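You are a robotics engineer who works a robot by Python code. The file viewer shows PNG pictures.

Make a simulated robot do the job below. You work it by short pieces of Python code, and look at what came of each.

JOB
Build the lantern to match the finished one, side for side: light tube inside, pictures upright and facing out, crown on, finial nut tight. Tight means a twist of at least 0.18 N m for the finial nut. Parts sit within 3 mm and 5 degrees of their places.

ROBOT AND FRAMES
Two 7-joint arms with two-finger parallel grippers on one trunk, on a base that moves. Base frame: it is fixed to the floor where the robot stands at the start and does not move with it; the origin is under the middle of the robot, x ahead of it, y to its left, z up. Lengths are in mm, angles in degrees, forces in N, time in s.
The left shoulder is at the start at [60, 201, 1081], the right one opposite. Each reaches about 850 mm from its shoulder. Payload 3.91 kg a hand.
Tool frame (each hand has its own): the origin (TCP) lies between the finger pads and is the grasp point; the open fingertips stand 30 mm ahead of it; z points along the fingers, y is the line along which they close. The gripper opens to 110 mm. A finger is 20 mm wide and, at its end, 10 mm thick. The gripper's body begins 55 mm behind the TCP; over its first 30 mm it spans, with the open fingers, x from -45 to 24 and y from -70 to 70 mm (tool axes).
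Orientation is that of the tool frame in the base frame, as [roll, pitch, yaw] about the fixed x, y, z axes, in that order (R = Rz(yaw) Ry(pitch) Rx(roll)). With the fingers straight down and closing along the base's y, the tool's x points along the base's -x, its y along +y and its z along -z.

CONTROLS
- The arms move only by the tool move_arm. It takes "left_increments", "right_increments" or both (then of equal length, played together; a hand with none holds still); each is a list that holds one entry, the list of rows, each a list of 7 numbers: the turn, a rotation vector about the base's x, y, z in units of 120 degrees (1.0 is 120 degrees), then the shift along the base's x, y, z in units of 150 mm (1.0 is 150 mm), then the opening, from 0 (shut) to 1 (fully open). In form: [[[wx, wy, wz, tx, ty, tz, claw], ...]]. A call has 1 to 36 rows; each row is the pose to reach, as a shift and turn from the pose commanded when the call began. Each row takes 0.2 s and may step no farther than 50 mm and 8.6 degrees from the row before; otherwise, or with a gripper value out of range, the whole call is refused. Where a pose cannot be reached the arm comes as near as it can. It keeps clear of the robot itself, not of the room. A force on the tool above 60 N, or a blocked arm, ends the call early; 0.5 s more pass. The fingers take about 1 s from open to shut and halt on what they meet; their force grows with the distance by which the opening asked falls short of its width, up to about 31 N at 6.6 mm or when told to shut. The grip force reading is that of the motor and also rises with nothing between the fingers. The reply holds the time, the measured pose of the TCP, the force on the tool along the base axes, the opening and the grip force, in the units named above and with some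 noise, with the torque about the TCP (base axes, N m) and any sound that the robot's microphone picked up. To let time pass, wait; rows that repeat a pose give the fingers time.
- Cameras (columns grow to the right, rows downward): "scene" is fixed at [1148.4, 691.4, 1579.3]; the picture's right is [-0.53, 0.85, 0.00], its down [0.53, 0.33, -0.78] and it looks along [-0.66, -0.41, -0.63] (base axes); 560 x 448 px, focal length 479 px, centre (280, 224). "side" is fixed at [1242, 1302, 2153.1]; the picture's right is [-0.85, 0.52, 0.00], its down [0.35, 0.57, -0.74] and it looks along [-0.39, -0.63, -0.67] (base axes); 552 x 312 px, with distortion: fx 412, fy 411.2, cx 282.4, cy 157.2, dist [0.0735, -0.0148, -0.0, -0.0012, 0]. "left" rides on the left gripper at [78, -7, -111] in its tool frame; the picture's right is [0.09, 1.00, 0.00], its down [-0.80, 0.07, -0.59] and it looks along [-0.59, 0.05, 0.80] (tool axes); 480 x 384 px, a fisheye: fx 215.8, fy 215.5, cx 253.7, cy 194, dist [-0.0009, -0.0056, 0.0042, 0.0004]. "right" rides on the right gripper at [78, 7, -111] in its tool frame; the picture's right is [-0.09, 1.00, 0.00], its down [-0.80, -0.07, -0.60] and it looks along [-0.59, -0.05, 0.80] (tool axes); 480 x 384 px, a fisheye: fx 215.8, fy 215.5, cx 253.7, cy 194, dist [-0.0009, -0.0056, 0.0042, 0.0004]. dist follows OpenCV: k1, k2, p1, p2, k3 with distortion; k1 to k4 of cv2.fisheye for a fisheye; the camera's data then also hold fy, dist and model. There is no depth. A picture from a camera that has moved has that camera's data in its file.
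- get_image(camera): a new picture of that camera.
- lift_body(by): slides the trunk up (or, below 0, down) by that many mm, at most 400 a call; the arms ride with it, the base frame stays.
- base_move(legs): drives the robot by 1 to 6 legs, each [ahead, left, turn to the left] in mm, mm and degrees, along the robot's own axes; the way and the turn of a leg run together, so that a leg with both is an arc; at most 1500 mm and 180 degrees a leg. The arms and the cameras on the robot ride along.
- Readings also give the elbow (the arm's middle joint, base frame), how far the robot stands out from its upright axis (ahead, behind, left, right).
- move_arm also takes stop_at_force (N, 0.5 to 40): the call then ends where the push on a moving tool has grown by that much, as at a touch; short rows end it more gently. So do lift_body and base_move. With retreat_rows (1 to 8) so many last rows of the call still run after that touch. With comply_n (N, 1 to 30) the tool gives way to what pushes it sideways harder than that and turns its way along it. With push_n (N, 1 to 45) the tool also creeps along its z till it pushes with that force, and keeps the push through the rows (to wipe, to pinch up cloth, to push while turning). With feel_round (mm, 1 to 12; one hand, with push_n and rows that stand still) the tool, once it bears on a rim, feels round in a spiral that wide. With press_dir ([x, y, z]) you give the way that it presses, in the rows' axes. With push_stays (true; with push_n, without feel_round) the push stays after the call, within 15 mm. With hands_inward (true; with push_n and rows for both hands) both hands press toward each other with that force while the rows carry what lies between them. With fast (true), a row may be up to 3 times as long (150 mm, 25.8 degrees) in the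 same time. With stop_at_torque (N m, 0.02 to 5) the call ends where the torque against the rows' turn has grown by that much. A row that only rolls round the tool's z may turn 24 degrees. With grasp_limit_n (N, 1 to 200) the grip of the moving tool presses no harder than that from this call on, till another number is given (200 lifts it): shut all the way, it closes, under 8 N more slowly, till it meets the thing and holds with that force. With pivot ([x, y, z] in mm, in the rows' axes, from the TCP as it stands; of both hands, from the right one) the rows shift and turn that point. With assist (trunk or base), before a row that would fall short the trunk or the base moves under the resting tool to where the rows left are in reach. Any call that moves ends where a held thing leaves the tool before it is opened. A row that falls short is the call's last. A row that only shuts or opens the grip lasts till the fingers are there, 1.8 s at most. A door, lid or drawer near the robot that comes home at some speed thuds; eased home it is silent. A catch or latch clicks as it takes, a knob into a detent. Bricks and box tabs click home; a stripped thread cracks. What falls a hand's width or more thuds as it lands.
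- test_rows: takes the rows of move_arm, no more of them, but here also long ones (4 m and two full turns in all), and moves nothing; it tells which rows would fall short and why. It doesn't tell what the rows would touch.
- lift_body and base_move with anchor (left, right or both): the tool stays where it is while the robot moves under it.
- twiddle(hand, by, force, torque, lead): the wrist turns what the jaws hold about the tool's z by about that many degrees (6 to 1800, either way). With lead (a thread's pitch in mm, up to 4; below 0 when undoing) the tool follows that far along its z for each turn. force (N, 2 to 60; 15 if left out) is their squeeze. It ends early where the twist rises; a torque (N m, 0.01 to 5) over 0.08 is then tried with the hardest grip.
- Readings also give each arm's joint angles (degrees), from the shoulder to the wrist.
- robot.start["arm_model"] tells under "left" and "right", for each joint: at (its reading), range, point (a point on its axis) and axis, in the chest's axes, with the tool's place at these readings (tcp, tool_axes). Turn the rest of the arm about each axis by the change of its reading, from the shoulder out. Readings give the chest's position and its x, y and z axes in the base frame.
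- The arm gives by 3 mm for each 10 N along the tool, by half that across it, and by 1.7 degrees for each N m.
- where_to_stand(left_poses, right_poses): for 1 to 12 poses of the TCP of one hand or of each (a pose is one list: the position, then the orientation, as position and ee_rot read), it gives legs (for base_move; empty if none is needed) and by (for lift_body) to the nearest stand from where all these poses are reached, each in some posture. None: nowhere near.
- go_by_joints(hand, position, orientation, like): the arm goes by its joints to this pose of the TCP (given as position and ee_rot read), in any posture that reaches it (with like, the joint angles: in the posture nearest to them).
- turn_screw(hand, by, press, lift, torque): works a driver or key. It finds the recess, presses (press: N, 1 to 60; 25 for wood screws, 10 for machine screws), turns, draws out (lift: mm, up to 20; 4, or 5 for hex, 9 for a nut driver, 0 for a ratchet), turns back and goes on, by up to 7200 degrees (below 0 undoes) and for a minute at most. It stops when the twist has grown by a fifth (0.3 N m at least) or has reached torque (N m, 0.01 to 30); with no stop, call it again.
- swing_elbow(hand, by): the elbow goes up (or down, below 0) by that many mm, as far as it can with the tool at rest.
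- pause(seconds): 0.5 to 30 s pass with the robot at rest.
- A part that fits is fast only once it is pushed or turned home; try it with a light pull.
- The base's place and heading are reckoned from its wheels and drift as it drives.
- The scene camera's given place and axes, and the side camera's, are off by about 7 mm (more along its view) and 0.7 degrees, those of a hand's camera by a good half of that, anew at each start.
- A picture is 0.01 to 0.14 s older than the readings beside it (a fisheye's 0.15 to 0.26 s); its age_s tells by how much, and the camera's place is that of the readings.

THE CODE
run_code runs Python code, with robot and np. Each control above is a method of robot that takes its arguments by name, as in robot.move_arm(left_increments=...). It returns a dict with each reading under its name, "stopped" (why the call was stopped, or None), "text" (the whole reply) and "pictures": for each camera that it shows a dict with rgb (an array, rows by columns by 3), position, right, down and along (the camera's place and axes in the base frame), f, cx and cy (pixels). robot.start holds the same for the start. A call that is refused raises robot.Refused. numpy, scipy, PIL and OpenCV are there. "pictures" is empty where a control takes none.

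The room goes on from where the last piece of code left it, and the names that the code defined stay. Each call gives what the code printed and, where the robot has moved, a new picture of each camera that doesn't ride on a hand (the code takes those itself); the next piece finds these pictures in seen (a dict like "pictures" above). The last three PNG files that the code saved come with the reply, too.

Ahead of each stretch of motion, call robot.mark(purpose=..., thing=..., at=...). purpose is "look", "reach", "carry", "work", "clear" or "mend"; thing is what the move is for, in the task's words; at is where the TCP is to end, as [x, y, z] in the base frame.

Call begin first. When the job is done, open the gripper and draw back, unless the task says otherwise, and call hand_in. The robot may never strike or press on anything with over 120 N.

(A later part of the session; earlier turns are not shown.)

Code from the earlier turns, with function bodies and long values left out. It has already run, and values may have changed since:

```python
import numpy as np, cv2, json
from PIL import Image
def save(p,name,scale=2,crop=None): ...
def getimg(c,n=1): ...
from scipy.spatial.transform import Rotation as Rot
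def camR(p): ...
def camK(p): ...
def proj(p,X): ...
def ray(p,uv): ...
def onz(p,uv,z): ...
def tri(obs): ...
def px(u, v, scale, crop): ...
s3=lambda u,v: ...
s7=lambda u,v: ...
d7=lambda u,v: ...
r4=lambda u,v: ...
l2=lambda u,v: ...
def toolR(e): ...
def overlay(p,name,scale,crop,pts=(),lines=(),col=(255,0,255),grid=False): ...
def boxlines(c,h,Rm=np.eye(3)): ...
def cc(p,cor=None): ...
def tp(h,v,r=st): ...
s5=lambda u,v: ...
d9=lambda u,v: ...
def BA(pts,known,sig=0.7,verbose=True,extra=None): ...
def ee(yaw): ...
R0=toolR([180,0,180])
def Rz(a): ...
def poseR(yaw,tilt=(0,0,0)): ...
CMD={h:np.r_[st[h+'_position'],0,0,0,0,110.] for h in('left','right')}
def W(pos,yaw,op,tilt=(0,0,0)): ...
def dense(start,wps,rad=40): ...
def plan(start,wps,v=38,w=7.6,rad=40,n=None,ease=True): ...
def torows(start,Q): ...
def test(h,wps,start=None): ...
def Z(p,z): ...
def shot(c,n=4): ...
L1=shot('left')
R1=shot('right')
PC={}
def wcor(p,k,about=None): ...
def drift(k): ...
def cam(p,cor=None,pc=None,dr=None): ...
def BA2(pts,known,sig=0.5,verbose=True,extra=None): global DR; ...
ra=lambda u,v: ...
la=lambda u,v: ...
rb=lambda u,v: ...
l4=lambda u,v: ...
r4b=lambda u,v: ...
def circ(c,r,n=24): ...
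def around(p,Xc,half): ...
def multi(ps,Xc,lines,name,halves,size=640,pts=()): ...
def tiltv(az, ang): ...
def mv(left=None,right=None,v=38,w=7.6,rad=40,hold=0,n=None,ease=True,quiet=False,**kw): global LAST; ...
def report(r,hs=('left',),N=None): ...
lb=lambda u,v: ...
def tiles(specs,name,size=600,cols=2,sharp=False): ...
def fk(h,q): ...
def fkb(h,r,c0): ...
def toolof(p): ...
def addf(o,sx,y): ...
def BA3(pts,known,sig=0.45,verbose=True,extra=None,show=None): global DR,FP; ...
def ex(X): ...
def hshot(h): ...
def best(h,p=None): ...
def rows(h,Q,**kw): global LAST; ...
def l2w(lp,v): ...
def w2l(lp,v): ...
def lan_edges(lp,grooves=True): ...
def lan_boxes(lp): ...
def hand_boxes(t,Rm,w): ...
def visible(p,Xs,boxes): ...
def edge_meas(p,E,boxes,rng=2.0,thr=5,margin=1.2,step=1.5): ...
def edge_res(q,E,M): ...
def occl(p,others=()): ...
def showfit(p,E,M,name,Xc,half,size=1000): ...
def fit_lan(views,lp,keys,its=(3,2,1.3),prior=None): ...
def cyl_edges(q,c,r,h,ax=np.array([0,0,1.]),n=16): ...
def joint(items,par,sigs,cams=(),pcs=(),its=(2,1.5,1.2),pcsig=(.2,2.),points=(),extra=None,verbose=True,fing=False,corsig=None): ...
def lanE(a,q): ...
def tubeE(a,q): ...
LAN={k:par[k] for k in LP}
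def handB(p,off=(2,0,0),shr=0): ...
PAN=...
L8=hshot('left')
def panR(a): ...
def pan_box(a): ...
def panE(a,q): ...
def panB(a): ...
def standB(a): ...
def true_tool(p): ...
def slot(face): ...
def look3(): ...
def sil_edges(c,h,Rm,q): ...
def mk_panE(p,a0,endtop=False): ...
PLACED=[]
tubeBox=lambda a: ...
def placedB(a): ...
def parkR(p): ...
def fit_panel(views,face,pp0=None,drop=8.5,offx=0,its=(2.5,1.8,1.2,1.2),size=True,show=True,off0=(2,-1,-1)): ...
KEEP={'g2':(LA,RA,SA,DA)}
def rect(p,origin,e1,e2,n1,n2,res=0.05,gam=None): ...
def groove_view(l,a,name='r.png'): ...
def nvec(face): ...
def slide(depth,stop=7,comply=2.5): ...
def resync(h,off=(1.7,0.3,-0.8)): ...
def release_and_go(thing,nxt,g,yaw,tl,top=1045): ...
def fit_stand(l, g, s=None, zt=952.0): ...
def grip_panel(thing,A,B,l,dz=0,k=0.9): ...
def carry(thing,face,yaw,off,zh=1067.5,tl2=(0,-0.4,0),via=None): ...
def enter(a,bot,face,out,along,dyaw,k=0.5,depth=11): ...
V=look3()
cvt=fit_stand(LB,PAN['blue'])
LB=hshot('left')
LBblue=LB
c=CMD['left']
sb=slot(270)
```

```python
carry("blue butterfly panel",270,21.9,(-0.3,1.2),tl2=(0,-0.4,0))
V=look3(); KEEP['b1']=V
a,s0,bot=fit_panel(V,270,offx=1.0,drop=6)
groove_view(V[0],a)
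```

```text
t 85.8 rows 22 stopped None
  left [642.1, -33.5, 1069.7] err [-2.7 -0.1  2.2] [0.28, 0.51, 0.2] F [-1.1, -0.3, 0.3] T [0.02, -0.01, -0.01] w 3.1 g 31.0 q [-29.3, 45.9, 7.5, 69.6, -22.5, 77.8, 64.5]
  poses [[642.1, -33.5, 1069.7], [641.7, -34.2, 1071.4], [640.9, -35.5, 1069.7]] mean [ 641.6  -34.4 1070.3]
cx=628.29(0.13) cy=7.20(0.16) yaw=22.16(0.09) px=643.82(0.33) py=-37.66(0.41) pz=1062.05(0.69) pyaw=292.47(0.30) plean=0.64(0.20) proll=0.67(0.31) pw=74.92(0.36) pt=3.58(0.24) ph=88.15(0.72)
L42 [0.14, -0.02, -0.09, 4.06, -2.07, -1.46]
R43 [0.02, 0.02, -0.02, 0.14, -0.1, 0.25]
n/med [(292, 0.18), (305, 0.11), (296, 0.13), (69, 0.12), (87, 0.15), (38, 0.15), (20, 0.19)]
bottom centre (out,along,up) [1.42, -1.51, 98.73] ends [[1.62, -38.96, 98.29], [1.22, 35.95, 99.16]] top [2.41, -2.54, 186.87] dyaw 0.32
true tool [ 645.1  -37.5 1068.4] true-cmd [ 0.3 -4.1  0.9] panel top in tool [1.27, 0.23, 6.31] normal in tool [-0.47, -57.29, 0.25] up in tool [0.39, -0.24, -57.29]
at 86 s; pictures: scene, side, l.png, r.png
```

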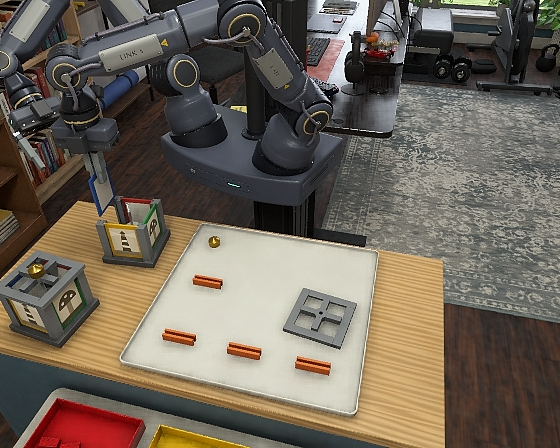

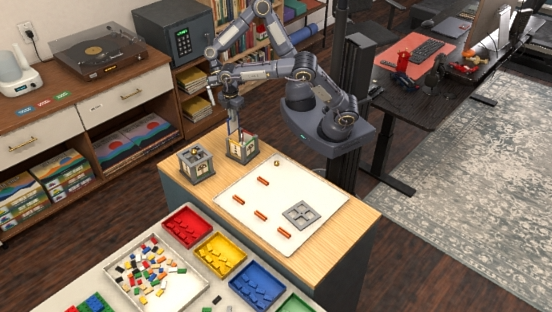

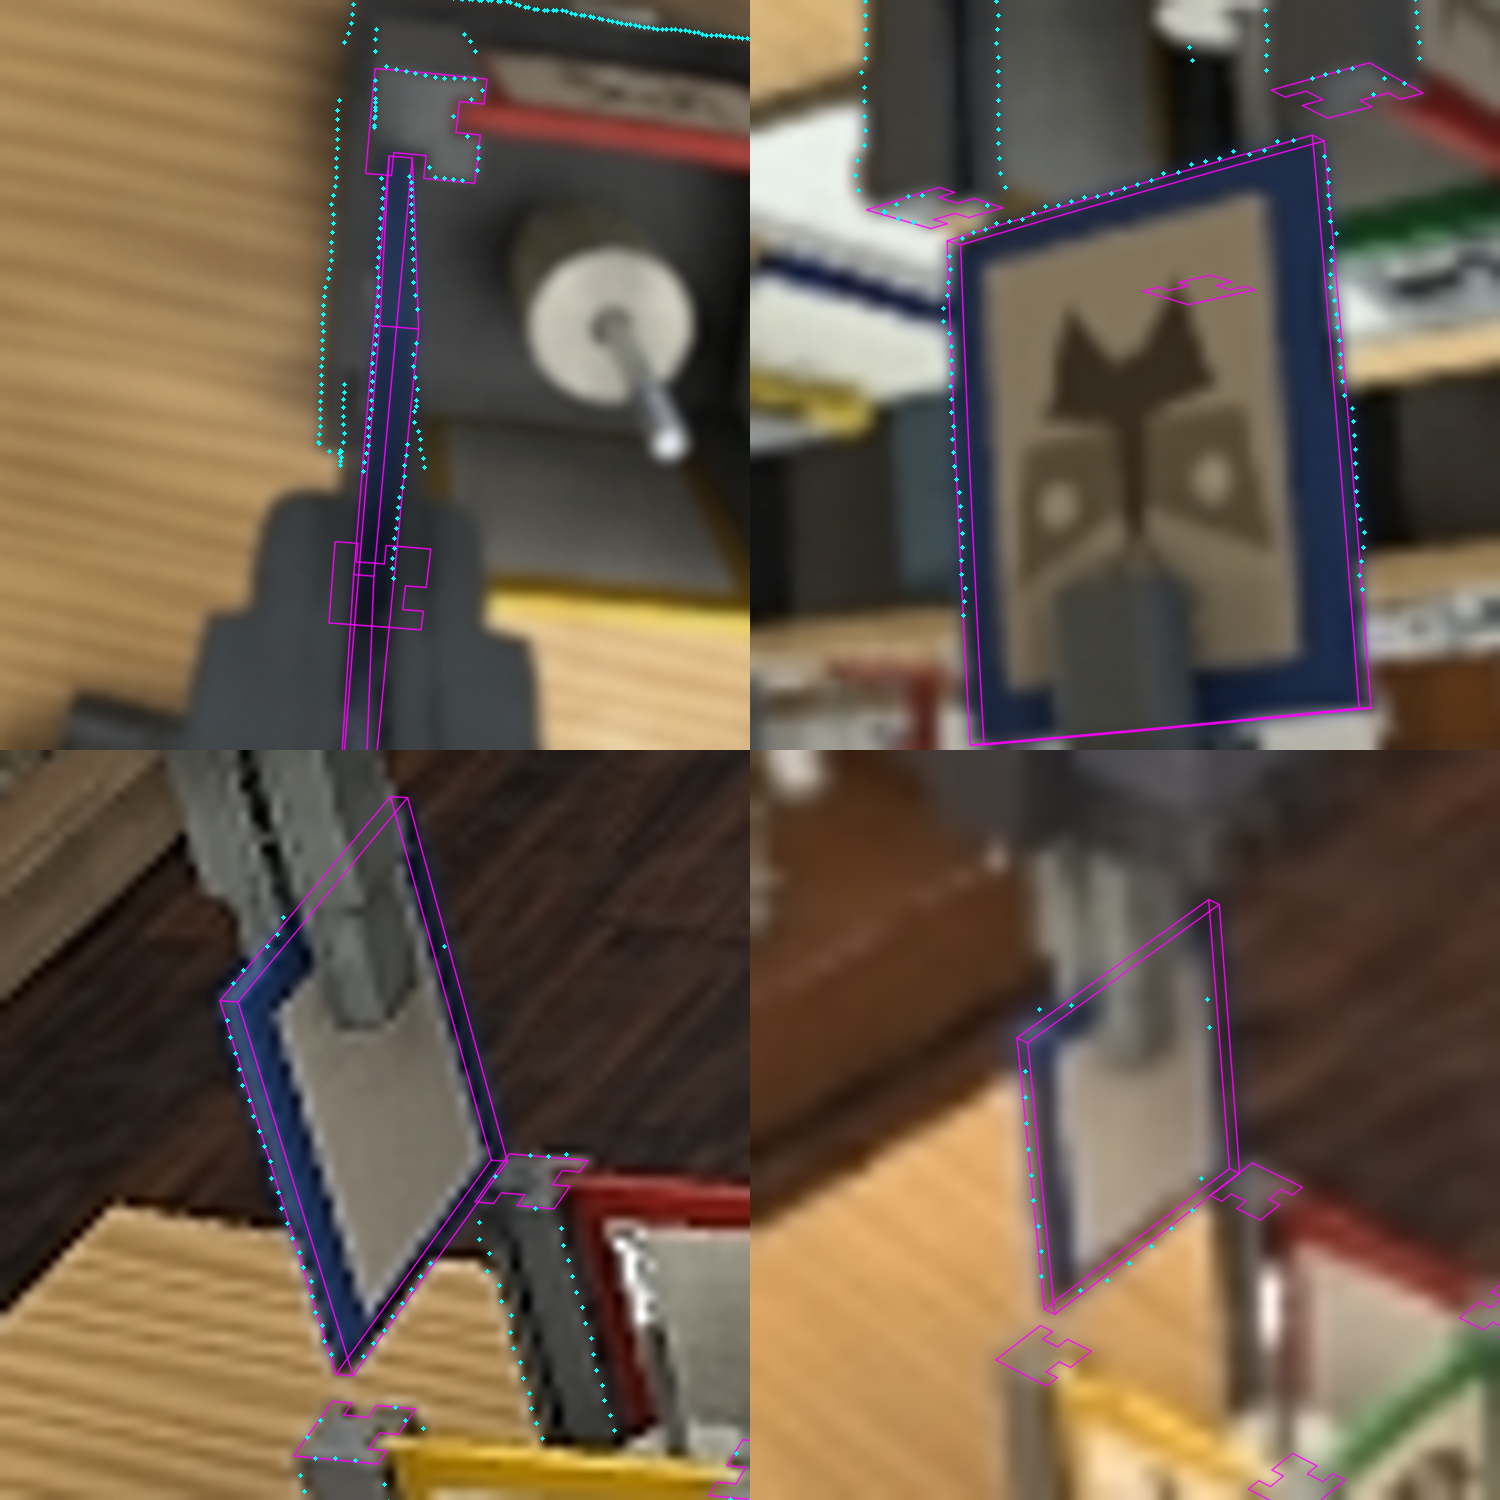

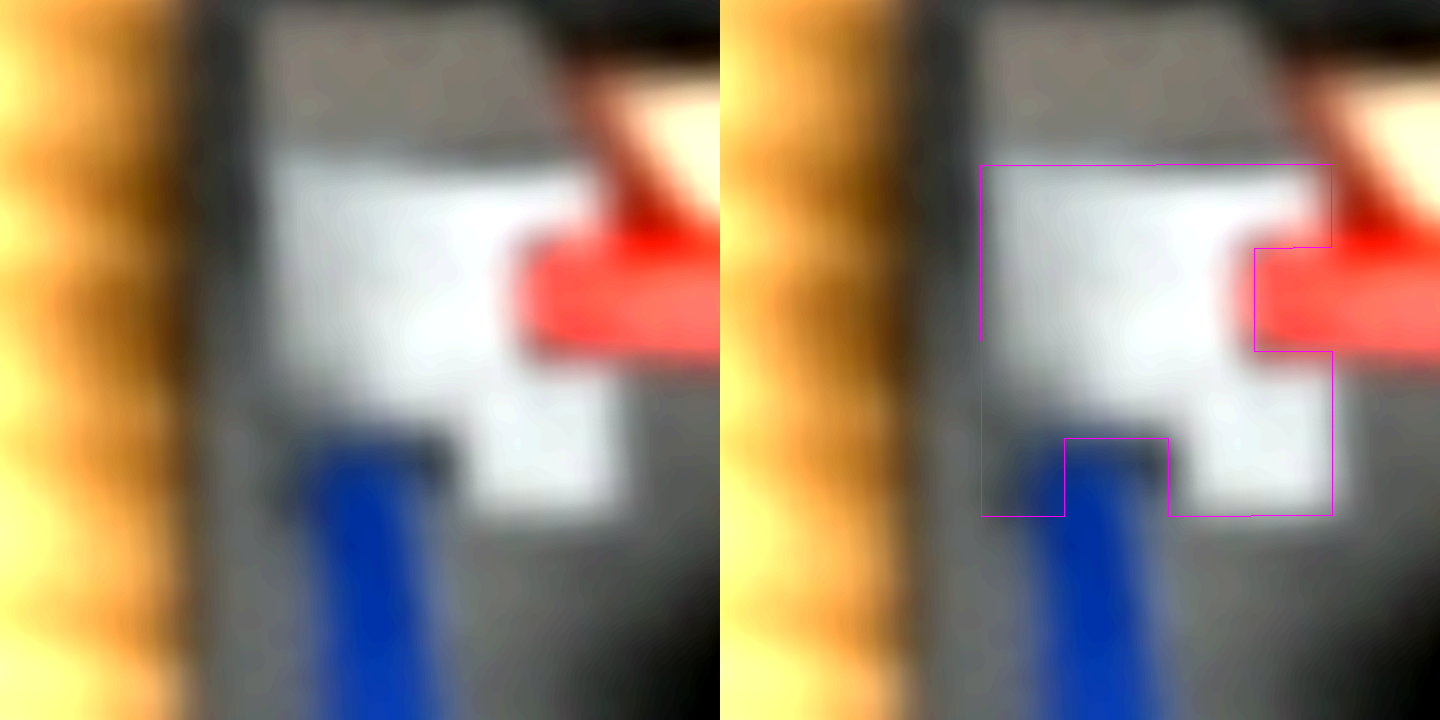

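```python
r=enter(a,bot,270,1.6,-1.5,0.25,k=0.75)
V=look3()
c1=tiles([(V[0],(250,130),70),(V[1],(240,155),50)],'l.png',750)
```

```text
gap 8.2 tilt [-0.64, 0.28, 0.0] shift [1.25, 3.1, 0.0]
t 87.6 rows 7 stopped None
  left [643.3, -30.5, 1047.7] err [-2.7 -0.2 -0.6] [0.21, 0.38, 0.45] F [0.2, -0.5, 0.7] T [-0.15, 0.02, 0.05] w 3.1 g 30.4 q [-27.9, 46.6, 7.3, 72.1, -22.2, 74.1, 64.2]
  TEXT: ["left joints allow a turn about the tool's z of: [260.0, -150.0]"]
  poses [[643.3, -30.5, 1047.7], [643.1, -31.0, 1049.3], [642.6, -31.7, 1048.4]] mean [ 643.   -31.  1048.5]
at 88 s; pictures: scene, side, l.png
```

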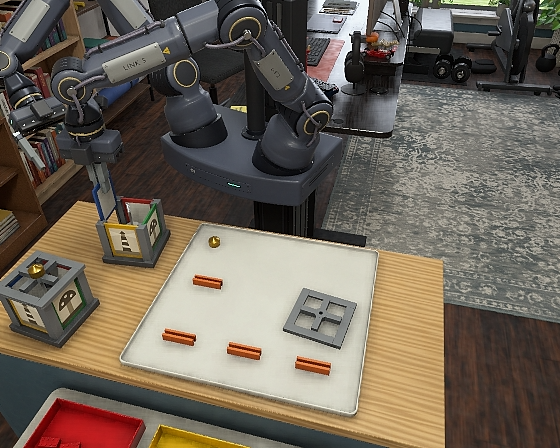

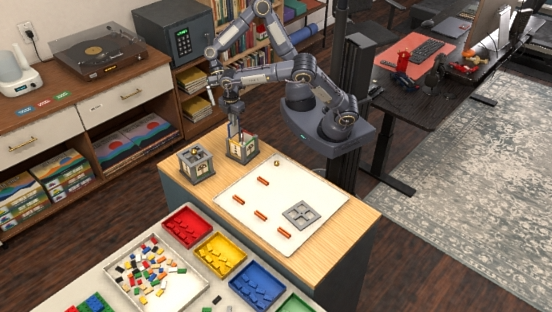

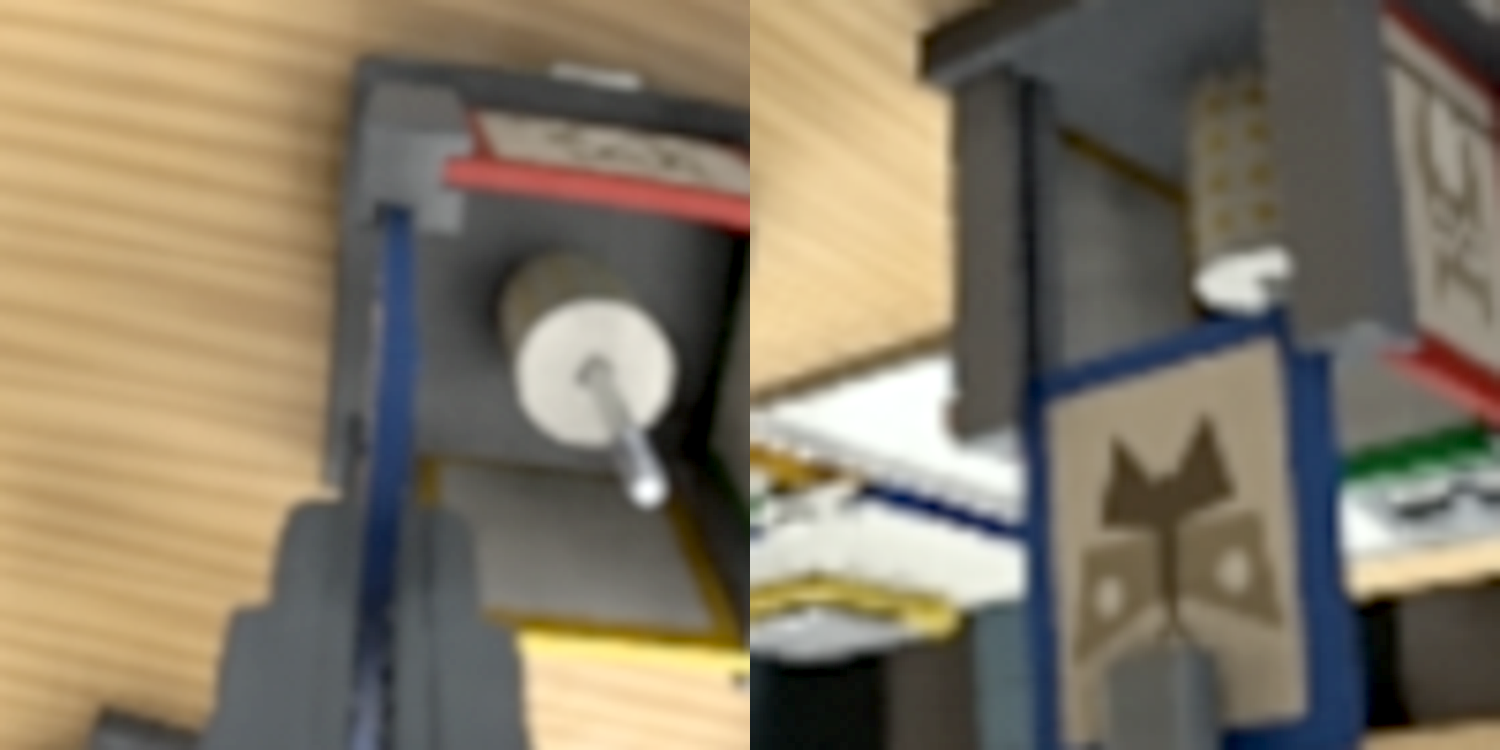

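```python
n_,al_=nvec(270); c=CMD['left'].copy(); c[:3]+=0.7*n_
ds=[3,12,24,36,48,60,69,73,75.5,78,80,82]
r=rows('left',np.array([c-np.r_[0,0,d,np.zeros(5)] for d in ds]),stop_at_force=7,comply_n=2.5)
V=look3()
c1=tiles([(V[0],(250,150),110),(V[1],(252,130),55)],'l.png',750)
```

```text
t 91.8 rows 12 stopped stopped in row 11 (left hand): the force on the tool changed by as much as was asked; the commanded pose now lies on the row's line, as far along as the tool got
  left [643.6, -32.0, 973.3] err [-2.7 -1.1  7. ] [0.26, 0.51, 0.45] F [-1.8, -0.5, 1.1] T [0.02, -0.03, 0.0] w 3.1 g 31.0 q [-26.5, 51.7, 5.4, 77.5, -23.7, 63.5, 65.5]
  TEXT: ["left joints allow a turn about the tool's z of: [260.0, -160.0]", "stopped in row 11 (left hand): the force on the tool changed by as much as was asked; the commanded pose now lies on the row's line, as far along as the tool got"]
  poses [[643.6, -32.0, 973.3], [643.6, -31.6, 974.5], [643.4, -33.1, 973.1]] mean [643.5 -32.2 973.6]
at 92 s; pictures: scene, side, l.png
```

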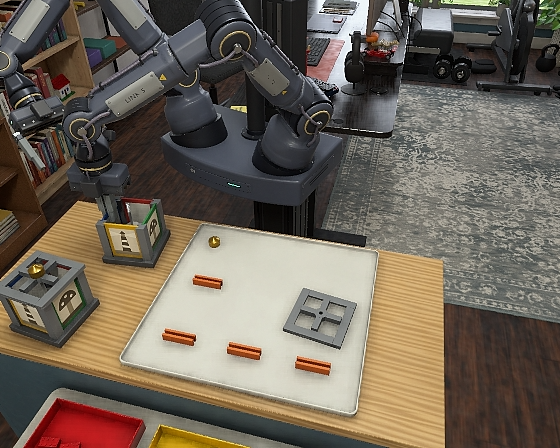

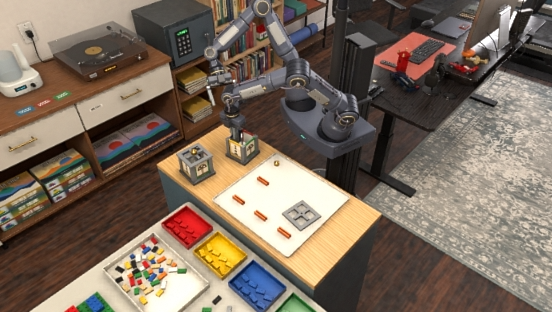

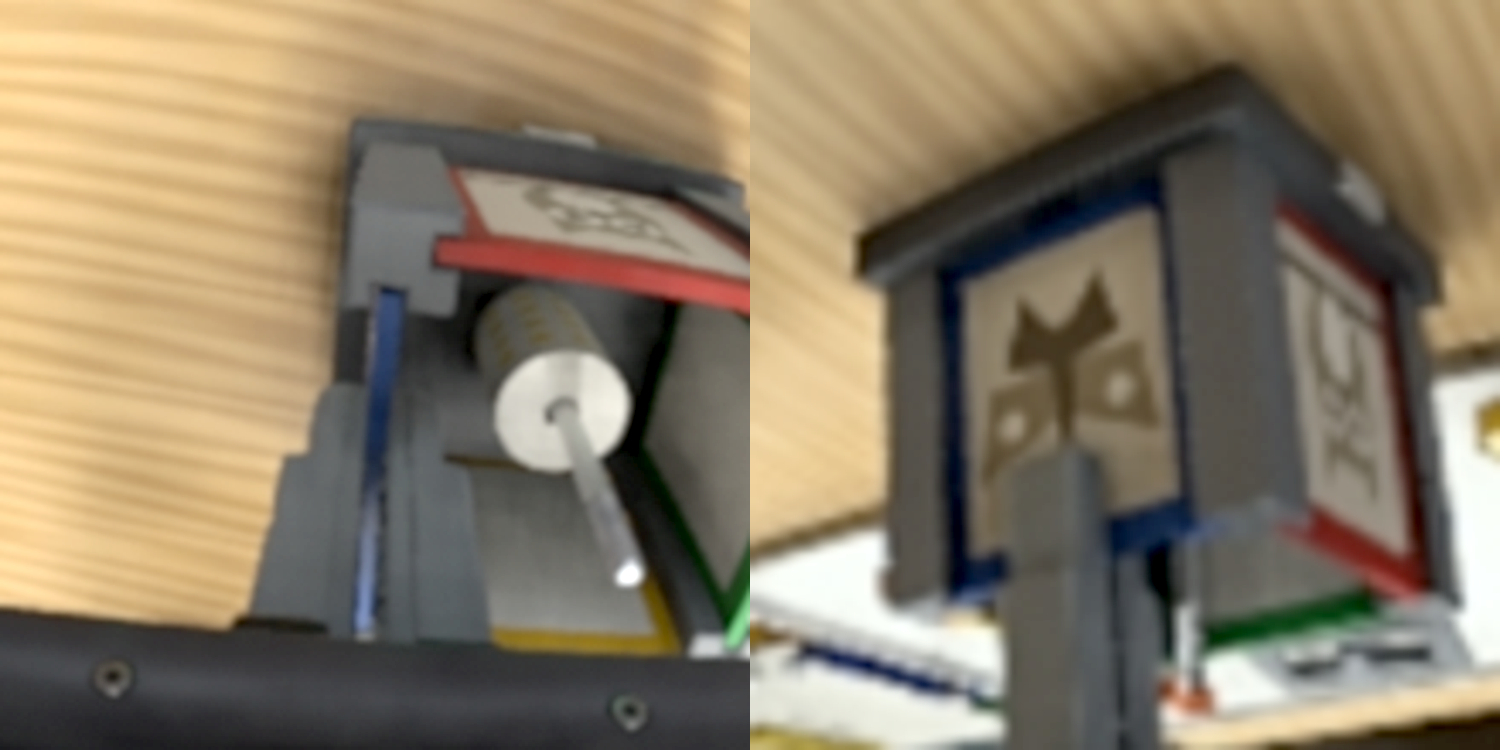

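```python
Sn=shot('scene',10)
def cen(p,X): u=proj(cam(p),X)[0]; return (int(u[0]),int(u[1]))
ch=np.array([601.6,454.6,872])
c1=tiles([(Sn,cen(Sn,ch),42),(Sn,(48,285),48),(LBblue,cen(LBblue,ch),75),(L8,cen(L8,ch),50)],'l.png',750)
Image.fromarray(V[1]['rgb']).crop((100,105,200,205)).rotate(180).resize((900,900),Image.BICUBIC).save('r.png')
```

```text
at 92 s; pictures: l.png, r.png
```

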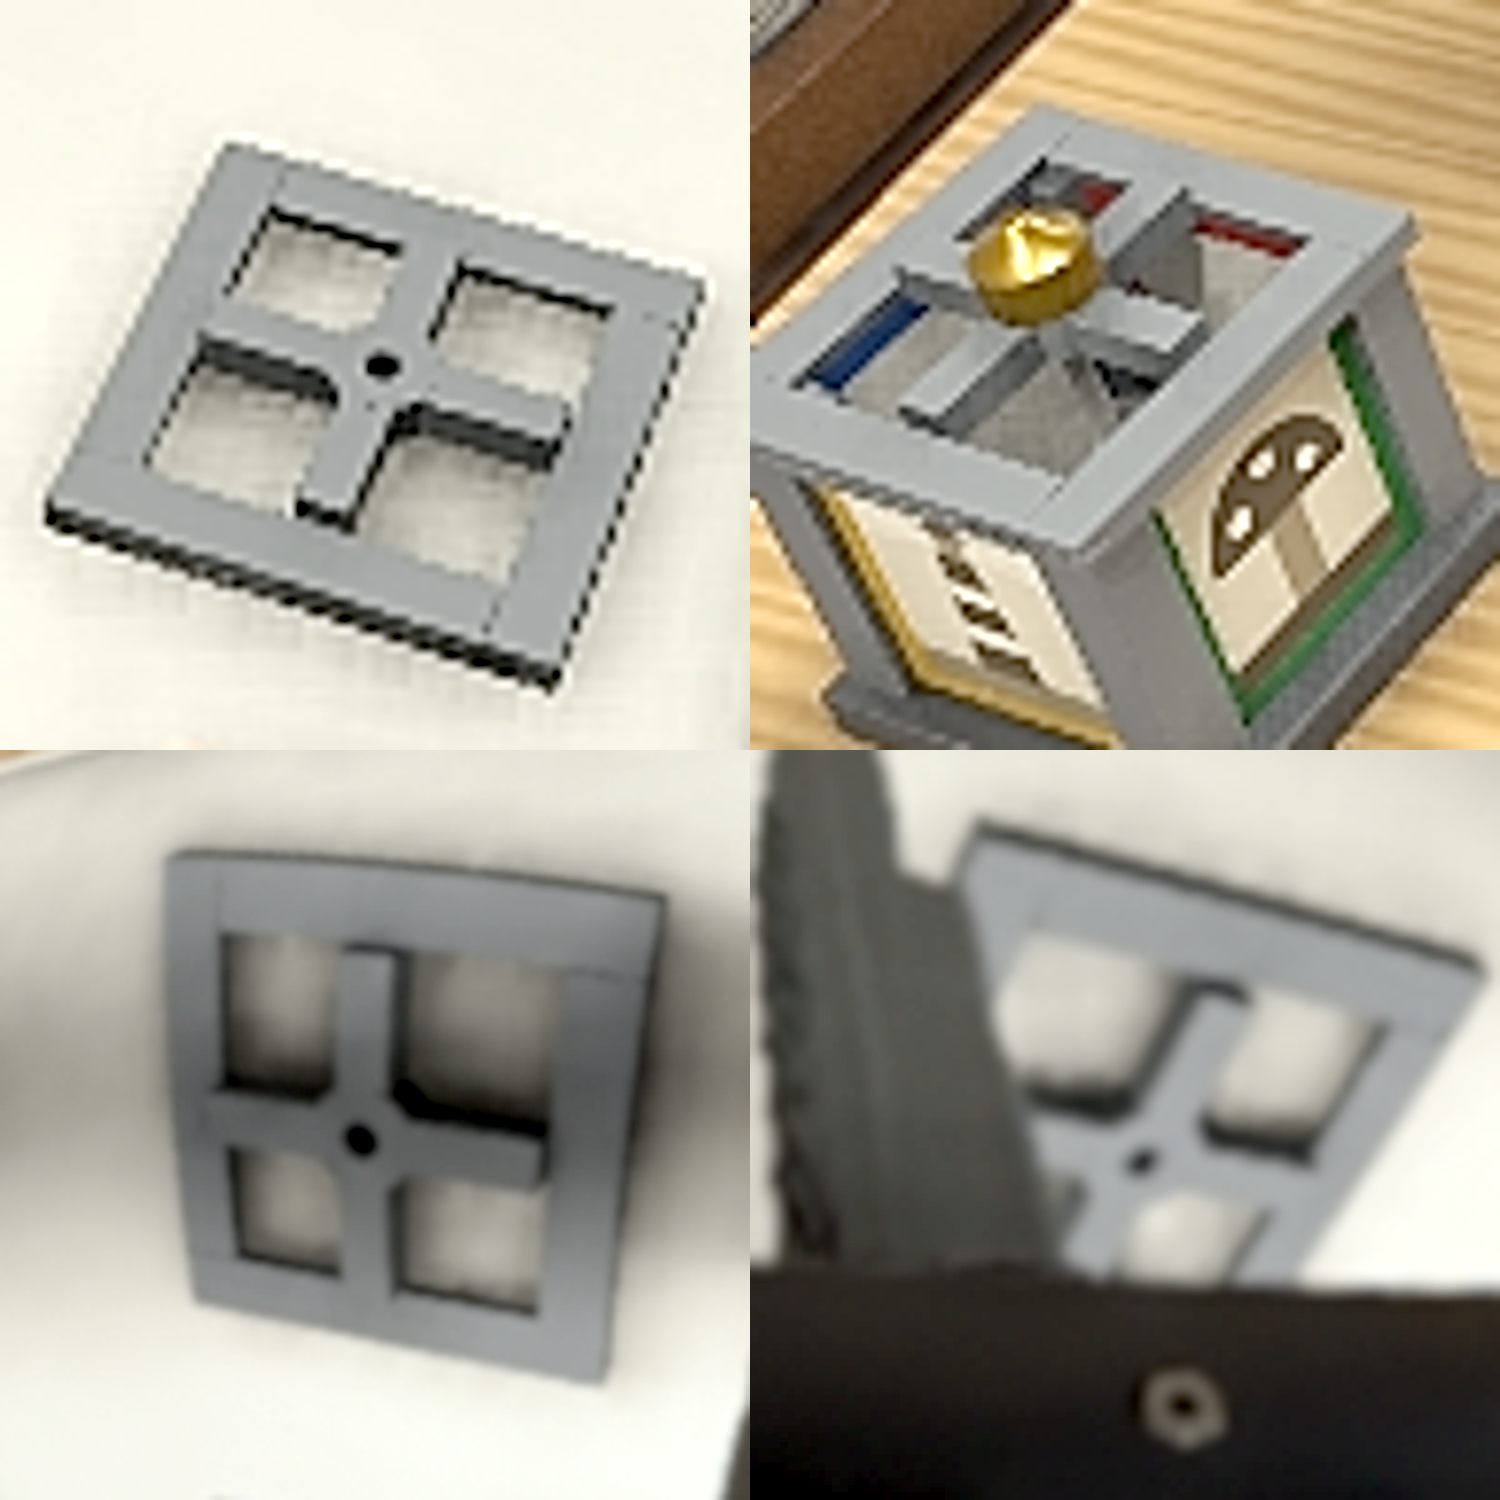

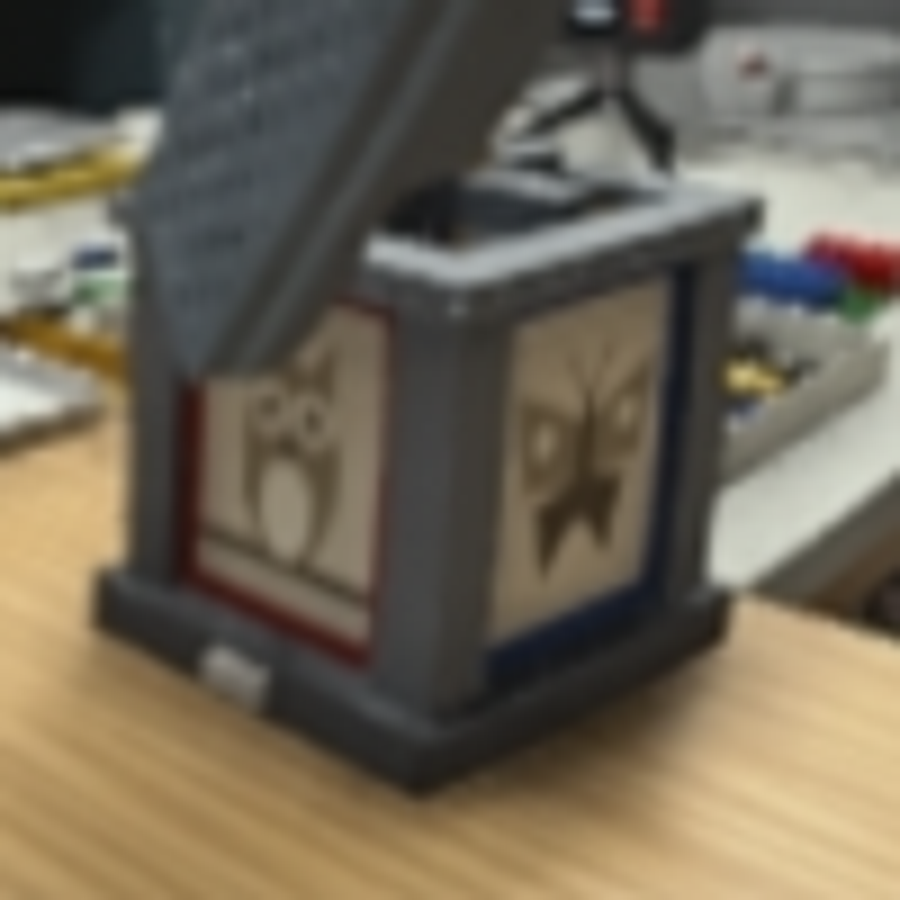

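```python
CK=['kx','ky','kz','kyaw','krx','kry','ka','ki','kt','kb','kh','kc']
def crR(a): return Rot.from_rotvec(np.radians([a['krx'],a['kry'],0])).as_matrix()@Rz(a['kyaw'])
def c2w(a,v): return np.atleast_2d(np.asarray(v,float))@crR(a).T+[a['kx'],a['ky'],a['kz']]
def crE(a,q=None):
    A,I,T,B,H,C=[a[k] for k in('ka','ki','kt','kb','kh','kc')]
    e=[[(A,-A,T),(A,A,T)],[(A,-A,0),(A,A,0)],[(I,B,T),(I,I,T)],[(I,-B,T),(I,-I,T)],[(I,B,0),(I,I,0)],[(I,-B,0),(I,-I,0)],
       [(C,B,H),(I,B,H)],[(C,-B,H),(I,-B,H)],[(I,-B,H),(I,B,H)],[(C,B,H),(B,C,H)],[(C,B,0),(I,B,0)],[(C,-B,0),(I,-B,0)]]
    e=np.array(e,float); E=np.concatenate([e@Rz(90*k).T for k in range(4)])
    return c2w(a,E.reshape(-1,3)).reshape(-1,2,3)
def crB(a,g=-0.15):
    A,I,T,B,H=[a[k] for k in('ka','ki','kt','kb','kh')]; Rm=crR(a); o=[]
    for k in range(4): o.append((c2w(a,Rz(90*k)@np.array([(A+I)/2,0,T/2]))[0],np.array([(A-I)/2,A,T/2])+g,Rm@Rz(90*k)))
    for k in range(2): o.append((c2w(a,(0,0,H/2))[0],np.array([I,B,H/2])+g,Rm@Rz(90*k)))
    return o
cr=dict(kx=601.3,ky=454.6,kz=863.3,kyaw=8.4,krx=0,kry=0,ka=56,ki=39,kt=6.5,kb=6,kh=16,kc=10.5)
PC[LBblue['id']]=np.zeros(6)
vs=[Sn,L1,R1,LBblue,L8]
items=[(p,crE,(lambda a,p=p:crB(a)+occl(p))) for p in vs]
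cr,Ms=joint(items,cr,dict(kx=3,ky=3,kyaw=2),pcs=[LBblue['id'],L8['id']],its=(3,2),verbose=False)
cr,Ms=joint(items,cr,dict(kx=3,ky=3,kz=2,kyaw=2,ka=2,ki=2,kt=2,kb=1,kh=3,kc=2),pcs=[LBblue['id'],L8['id']],its=(2,1.5,1.2))
Image.fromarray(np.hstack([showfit(Sn,crE(cr),Ms[0],None,ch,42,756),showfit(LBblue,crE(cr),Ms[3],None,ch,63,756)])).save('l.png')
```

```text
kx=600.57(0.09) ky=454.66(0.08) kz=866.40(0.17) kyaw=8.30(0.09) ka=57.64(0.08) ki=39.26(0.10) kt=1.91(0.18) kb=6.06(0.07) kh=10.85(0.20) kc=11.04(0.35)
L41 [0.12, -0.08, 0.02, 0.24, 0.24, -0.29]
L13 [-0.03, -0.14, -0.04, 0.4, 1.59, -2.02]
n/med [(365, 0.24), (262, 0.2), (189, 0.41), (598, 0.12), (176, 0.19)]
at 92 s; pictures: l.png
```

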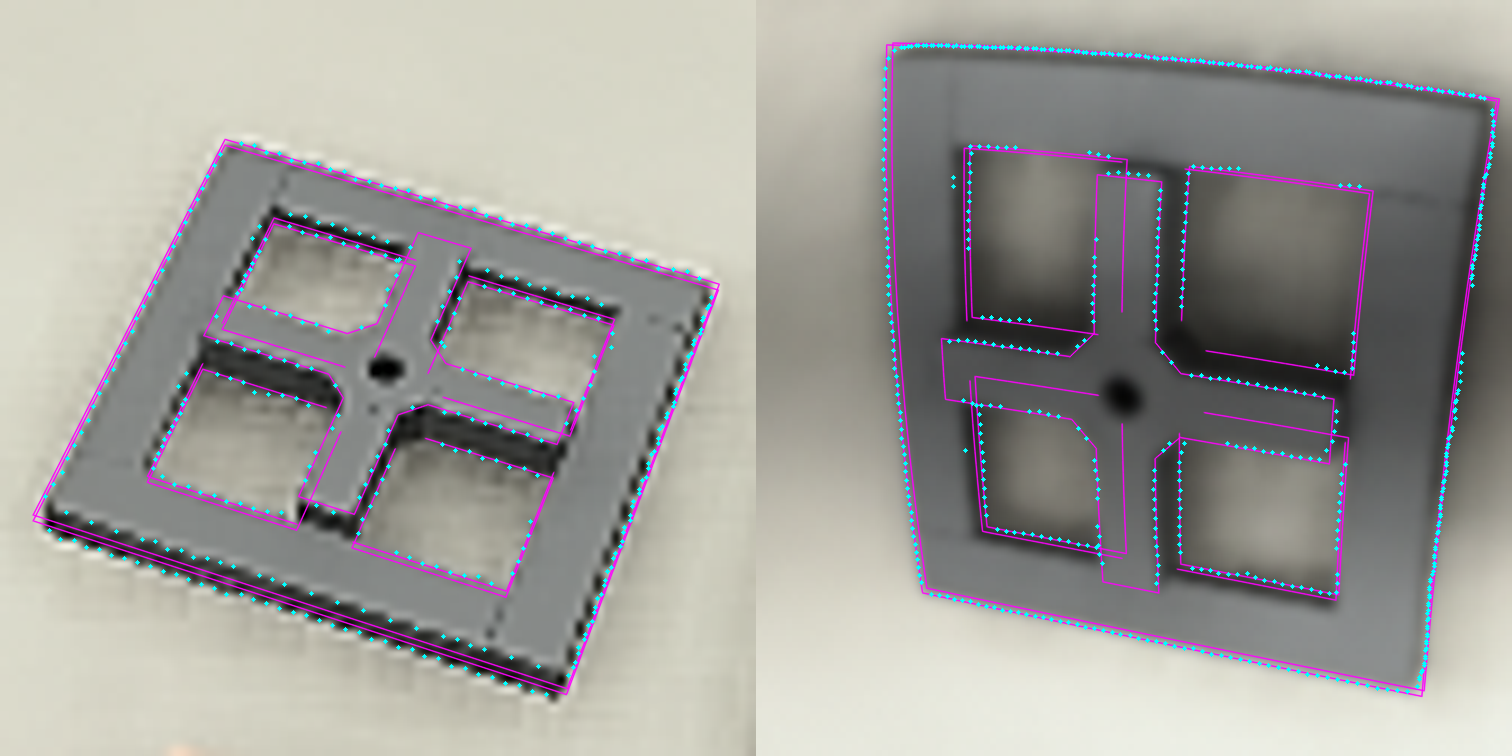

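```python
CMD['left'][2]=973.0; PLACED.append(270)
cr.update(kz=863.3,kt=6,kh=14,ka=57)
g=c2w(cr,(25.2,0,0))[0]+[1.0,0.5,0]
c=CMD['left'].copy()
robot.mark(purpose="clear",thing="blue butterfly panel",at=Z(c,1030).tolist())
c[7]=18; rows('left',np.array([c]))
robot.mark(purpose="reach",thing="crown",at=Z(g,896).tolist())
tl=(0,-0.1,0)
mv(left=[W(Z(c,1052),c[3],18,c[4:7]),W([g[0]+4,110,1050],18,22,tl),W(Z(g,990),8.3,28,tl),W(Z(g,930),8.3,28,tl)],rad=[30,60,45],hold=1)
LC=hshot('left'); best('left',LC); SC=shot('scene')
def crSil(p,a0):
    q=cam(p); o=(np.asarray(q['position'])-[a0['kx'],a0['ky'],a0['kz']])@crR(a0); on=[]
    for k in range(4):
        v=Rz(-90*k)@o; A,I,B=a0['ka'],a0['ki'],a0['kb']; so=v[0]>A; si=v[0]<I
        wide=lambda d:d<0 or d/v[2]*a0['kh']*q['f']/np.linalg.norm(v)*v[2]/np.linalg.norm(v)>3
        on+=[not so,so,not si,not si,si,si,wide(v[1]-B),wide(-v[1]-B),False,wide((v[0]+v[1])/1.41-12),v[1]>B,-v[1]>B]
    on=np.array(on); return lambda a,q:crE(a)[on]
PC[LC['id']]=np.zeros(6)
mk=lambda vs,ex=():[(p,crSil(p,cr),(lambda a,p=p:crB(a)+occl(p))) for p in vs]
cr,Ms=joint(mk([LC,Sn,L1,R1,LBblue,L8]),cr,dict(kx=3,ky=3,kyaw=2),pcs=[LC['id'],LBblue['id'],L8['id']],its=(4,2.5),verbose=False)
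cr,Ms=joint(mk([LC,Sn,L1,R1,LBblue,L8]),cr,dict(kx=3,ky=3,kz=1,kyaw=2,ka=2,ki=2,kt=1,kb=1,kh=1,kc=2),pcs=[LC['id'],LBblue['id'],L8['id']],its=(2,1.5,1.2))
Image.fromarray(np.hstack([showfit(LC,crE(cr),Ms[0],None,ch,94,752),showfit(SC,crE(cr),[],None,ch,47,752)])).save('l.png')
t,Rm=true_tool(LC); print(t,np.round(Rot.from_matrix(Rm@R0.T).as_euler('zyx',degrees=True),2).tolist(),(c2w(cr,(25.2,0,14))[0]-t)@Rm)
```

```text
t 92.5 rows 1 stopped None
  left [644.9, -32.3, 973.5] err [-1.4 -1.4  0.5] [0.36, 0.55, 0.55] F [-0.2, 0.2, -0.1] T [0.02, -0.02, 0.0] w 18.0 g 0.1 q [-26.6, 51.8, 5.4, 77.3, -23.7, 63.7, 65.4]
t 97.3 rows 19 stopped None
  left [626.9, 456.6, 931.3] err [ 0.4 -2.2  1.3] [0.08, 0.21, 0.5] F [0.2, -0.6, 0.4] T [0.06, -0.02, 0.02] w 28.1 g 0.1 q [26.6, 35.0, -1.3, 80.7, -20.6, 56.4, -8.5]
  poses [[626.9, 456.6, 931.3], [625.5, 455.9, 932.2], [625.7, 457.7, 932.7]] mean [626.  456.7 932. ]
kx=600.78(0.10) ky=454.90(0.09) kz=864.90(0.18) kyaw=8.31(0.09) ka=57.01(0.10) ki=40.08(0.09) kt=4.70(0.25) kb=5.92(0.05) kh=12.33(0.21) kc=11.13(0.37)
L48 [-0.05, 0.12, -0.01, 1.46, -1.06, -0.08]
L41 [0.01, 0.03, 0.0, 0.88, 0.75, -0.53]
L13 [-0.03, -0.1, -0.06, 1.48, 0.98, -1.28]
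n/med [(457, 0.08), (267, 0.21), (164, 0.09), (138, 0.2), (466, 0.08), (125, 0.11)]
[626.9 456.5 932.4] [8.8, 0.13, 0.16] [ 0.8  2.  53.5]
at 97 s; pictures: scene, side, l.png
```

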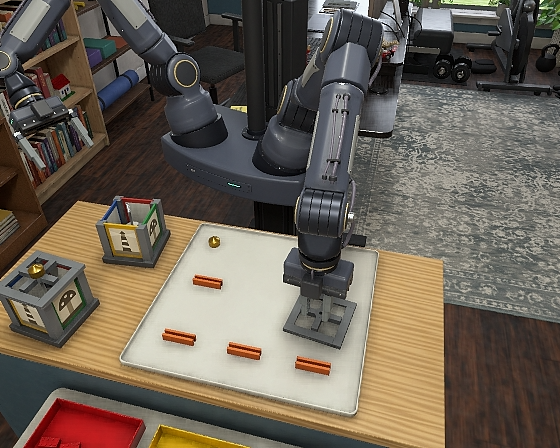

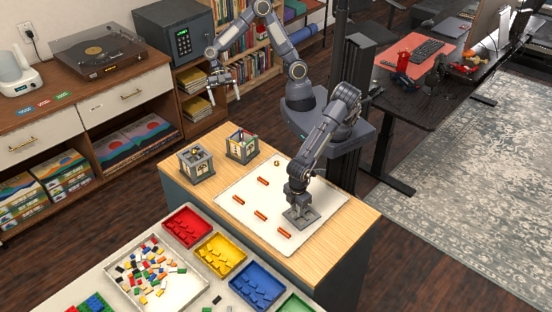

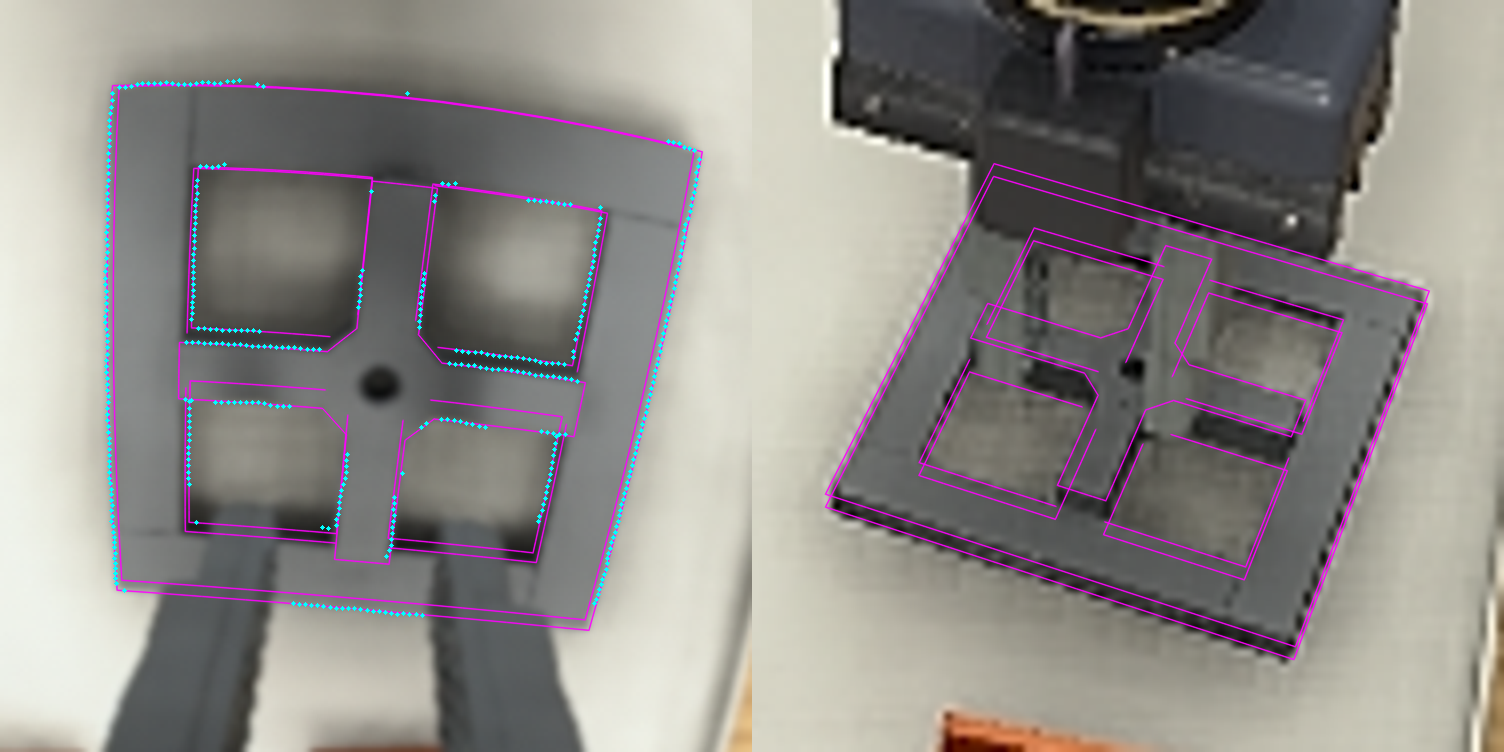

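```python
c=CMD['left'].copy(); d=(c2w(cr,(25.5,0,14))[0]-t)
gp=np.array([c[0]+d[0],c[1]+d[1]-0.3,895.8]); y=7.9; tl=(-0.1,-0.25,0)
robot.mark(purpose="reach",thing="crown",at=gp.tolist())
rows('left',np.array([W(Z(gp,918),y,26,tl),W(Z(gp,905),y,25,tl),W(Z(gp,898),y,24,tl),W(gp,y,24,tl),W(gp,y,0,tl)]))
LD=hshot('left'); best('left',LD); SD=shot('scene')
c1=tiles([(LD,(255,150),130),(SD,(320,310),50)],'l.png',750)
```

```text
t 98.7 rows 5 stopped None
  left [622.6, 457.6, 895.0] err [-3.  -3.  -0.8] [0.41, 0.19, 0.6] F [-0.1, -0.9, 0.0] T [0.0, -0.01, 0.0] w 11.1 g 30.8 q [27.7, 38.3, -2.0, 82.1, -21.2, 51.2, -8.6]
  poses [[622.6, 457.6, 895.0], [623.1, 457.2, 895.6], [623.2, 457.3, 895.6]] mean [623.  457.4 895.4]
at 99 s; pictures: scene, side, l.png
```

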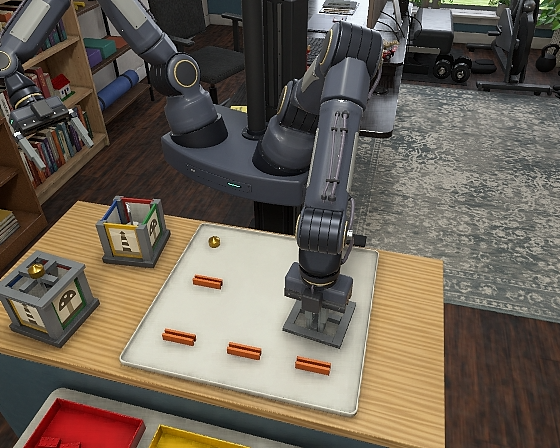

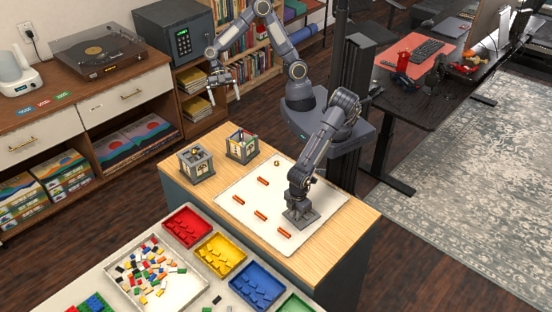

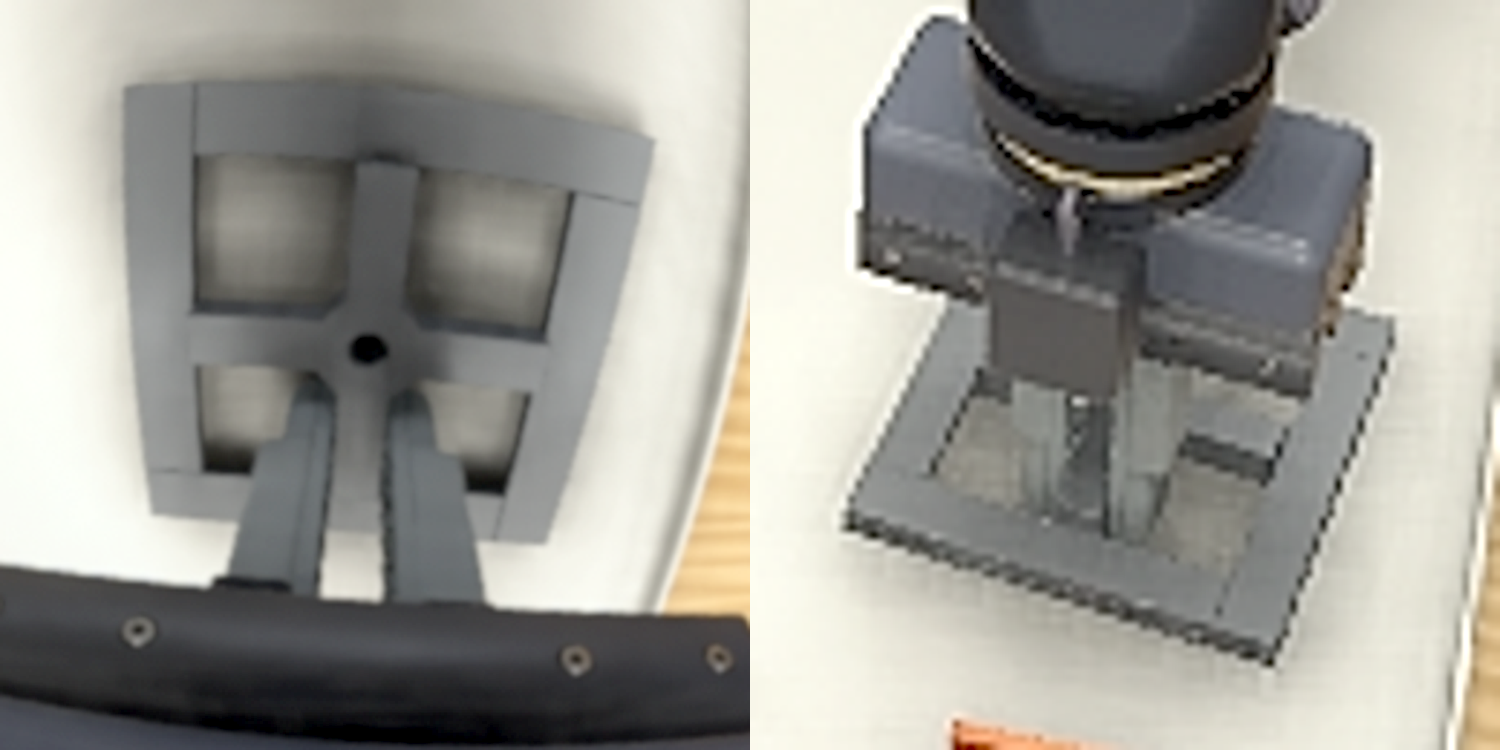

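```python
PC[LD['id']]=np.array([0,0,0,1.4,-.5,0])
cr2,Ms=joint([(p,crSil(p,cr),(lambda a,p=p:crB(a)+handB(LD,(1,0,0)))) for p in(LD,SD)],cr,dict(kx=3,ky=3,kyaw=2),pcs=[LD['id']],its=(3,2,1.3))
t,Rm=true_tool(LD); inh=(np.array([cr2['kx'],cr2['ky'],cr2['kz']])-t)@Rm; dyaw=cr2['kyaw']-Rot.from_matrix(Rm@R0.T).as_euler('zyx',degrees=True)[0]
print('crown in tool',inh,dyaw, np.round(Rot.from_matrix(Rm@R0.T).as_rotvec(degrees=True),2))
LAN.update(cx=628.25,cy=7.2,yaw=22.27)
yw=LAN['yaw']-dyaw
tgt=np.array([LAN['cx'],LAN['cy'],0])-poseR(yw)@inh; tgt=tgt+[-0.6,2.2,0]
c=CMD['left'].copy(); tl2=(0.1,-0.4,0)
robot.mark(purpose="carry",thing="crown",at=Z(tgt,997).tolist())
mv(left=[W(Z(c,975),c[3],0,c[4:7]),W([640,190,1052],18,0,tl2),W(Z(tgt,1052),yw-0.3,0,tl2),W(Z(tgt,1024.5),yw-0.3,0,tl2)],rad=[50,70,18],hold=2)
V=look3(); KEEP['c1']=V
c1=tiles([(V[0],(255,150),130),(V[1],(255,170),70),(V[2],(128,215),50),(V[3],(243,135),32)],'l.png',750)
```

```text
kx=601.13(0.19) ky=453.99(0.22) kyaw=8.43(0.17)
L49 [-0.13, 0.13, 0.02, 2.54, 0.44, -0.45]
n/med [(565, 0.14), (98, 0.2)]
crown in tool [24.5 -0.  30. ] -0.08574490395841217 [0.2 0.  8.5]
t 103.0 rows 18 stopped None
  left [648.9, 19.7, 1023.5] err [-1.4  1.  -1. ] [0.12, 0.38, 0.55] F [0.7, 0.1, -0.5] T [0.02, -0.03, 0.02] w 11.1 g 31.2 q [-24.1, 43.8, 4.2, 78.7, -22.5, 68.7, 60.1]
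  poses [[648.9, 19.7, 1023.5], [648.7, 18.6, 1023.4], [649.7, 18.3, 1024.0]] mean [ 649.1   18.9 1023.7]
at 103 s; pictures: scene, side, l.png
```

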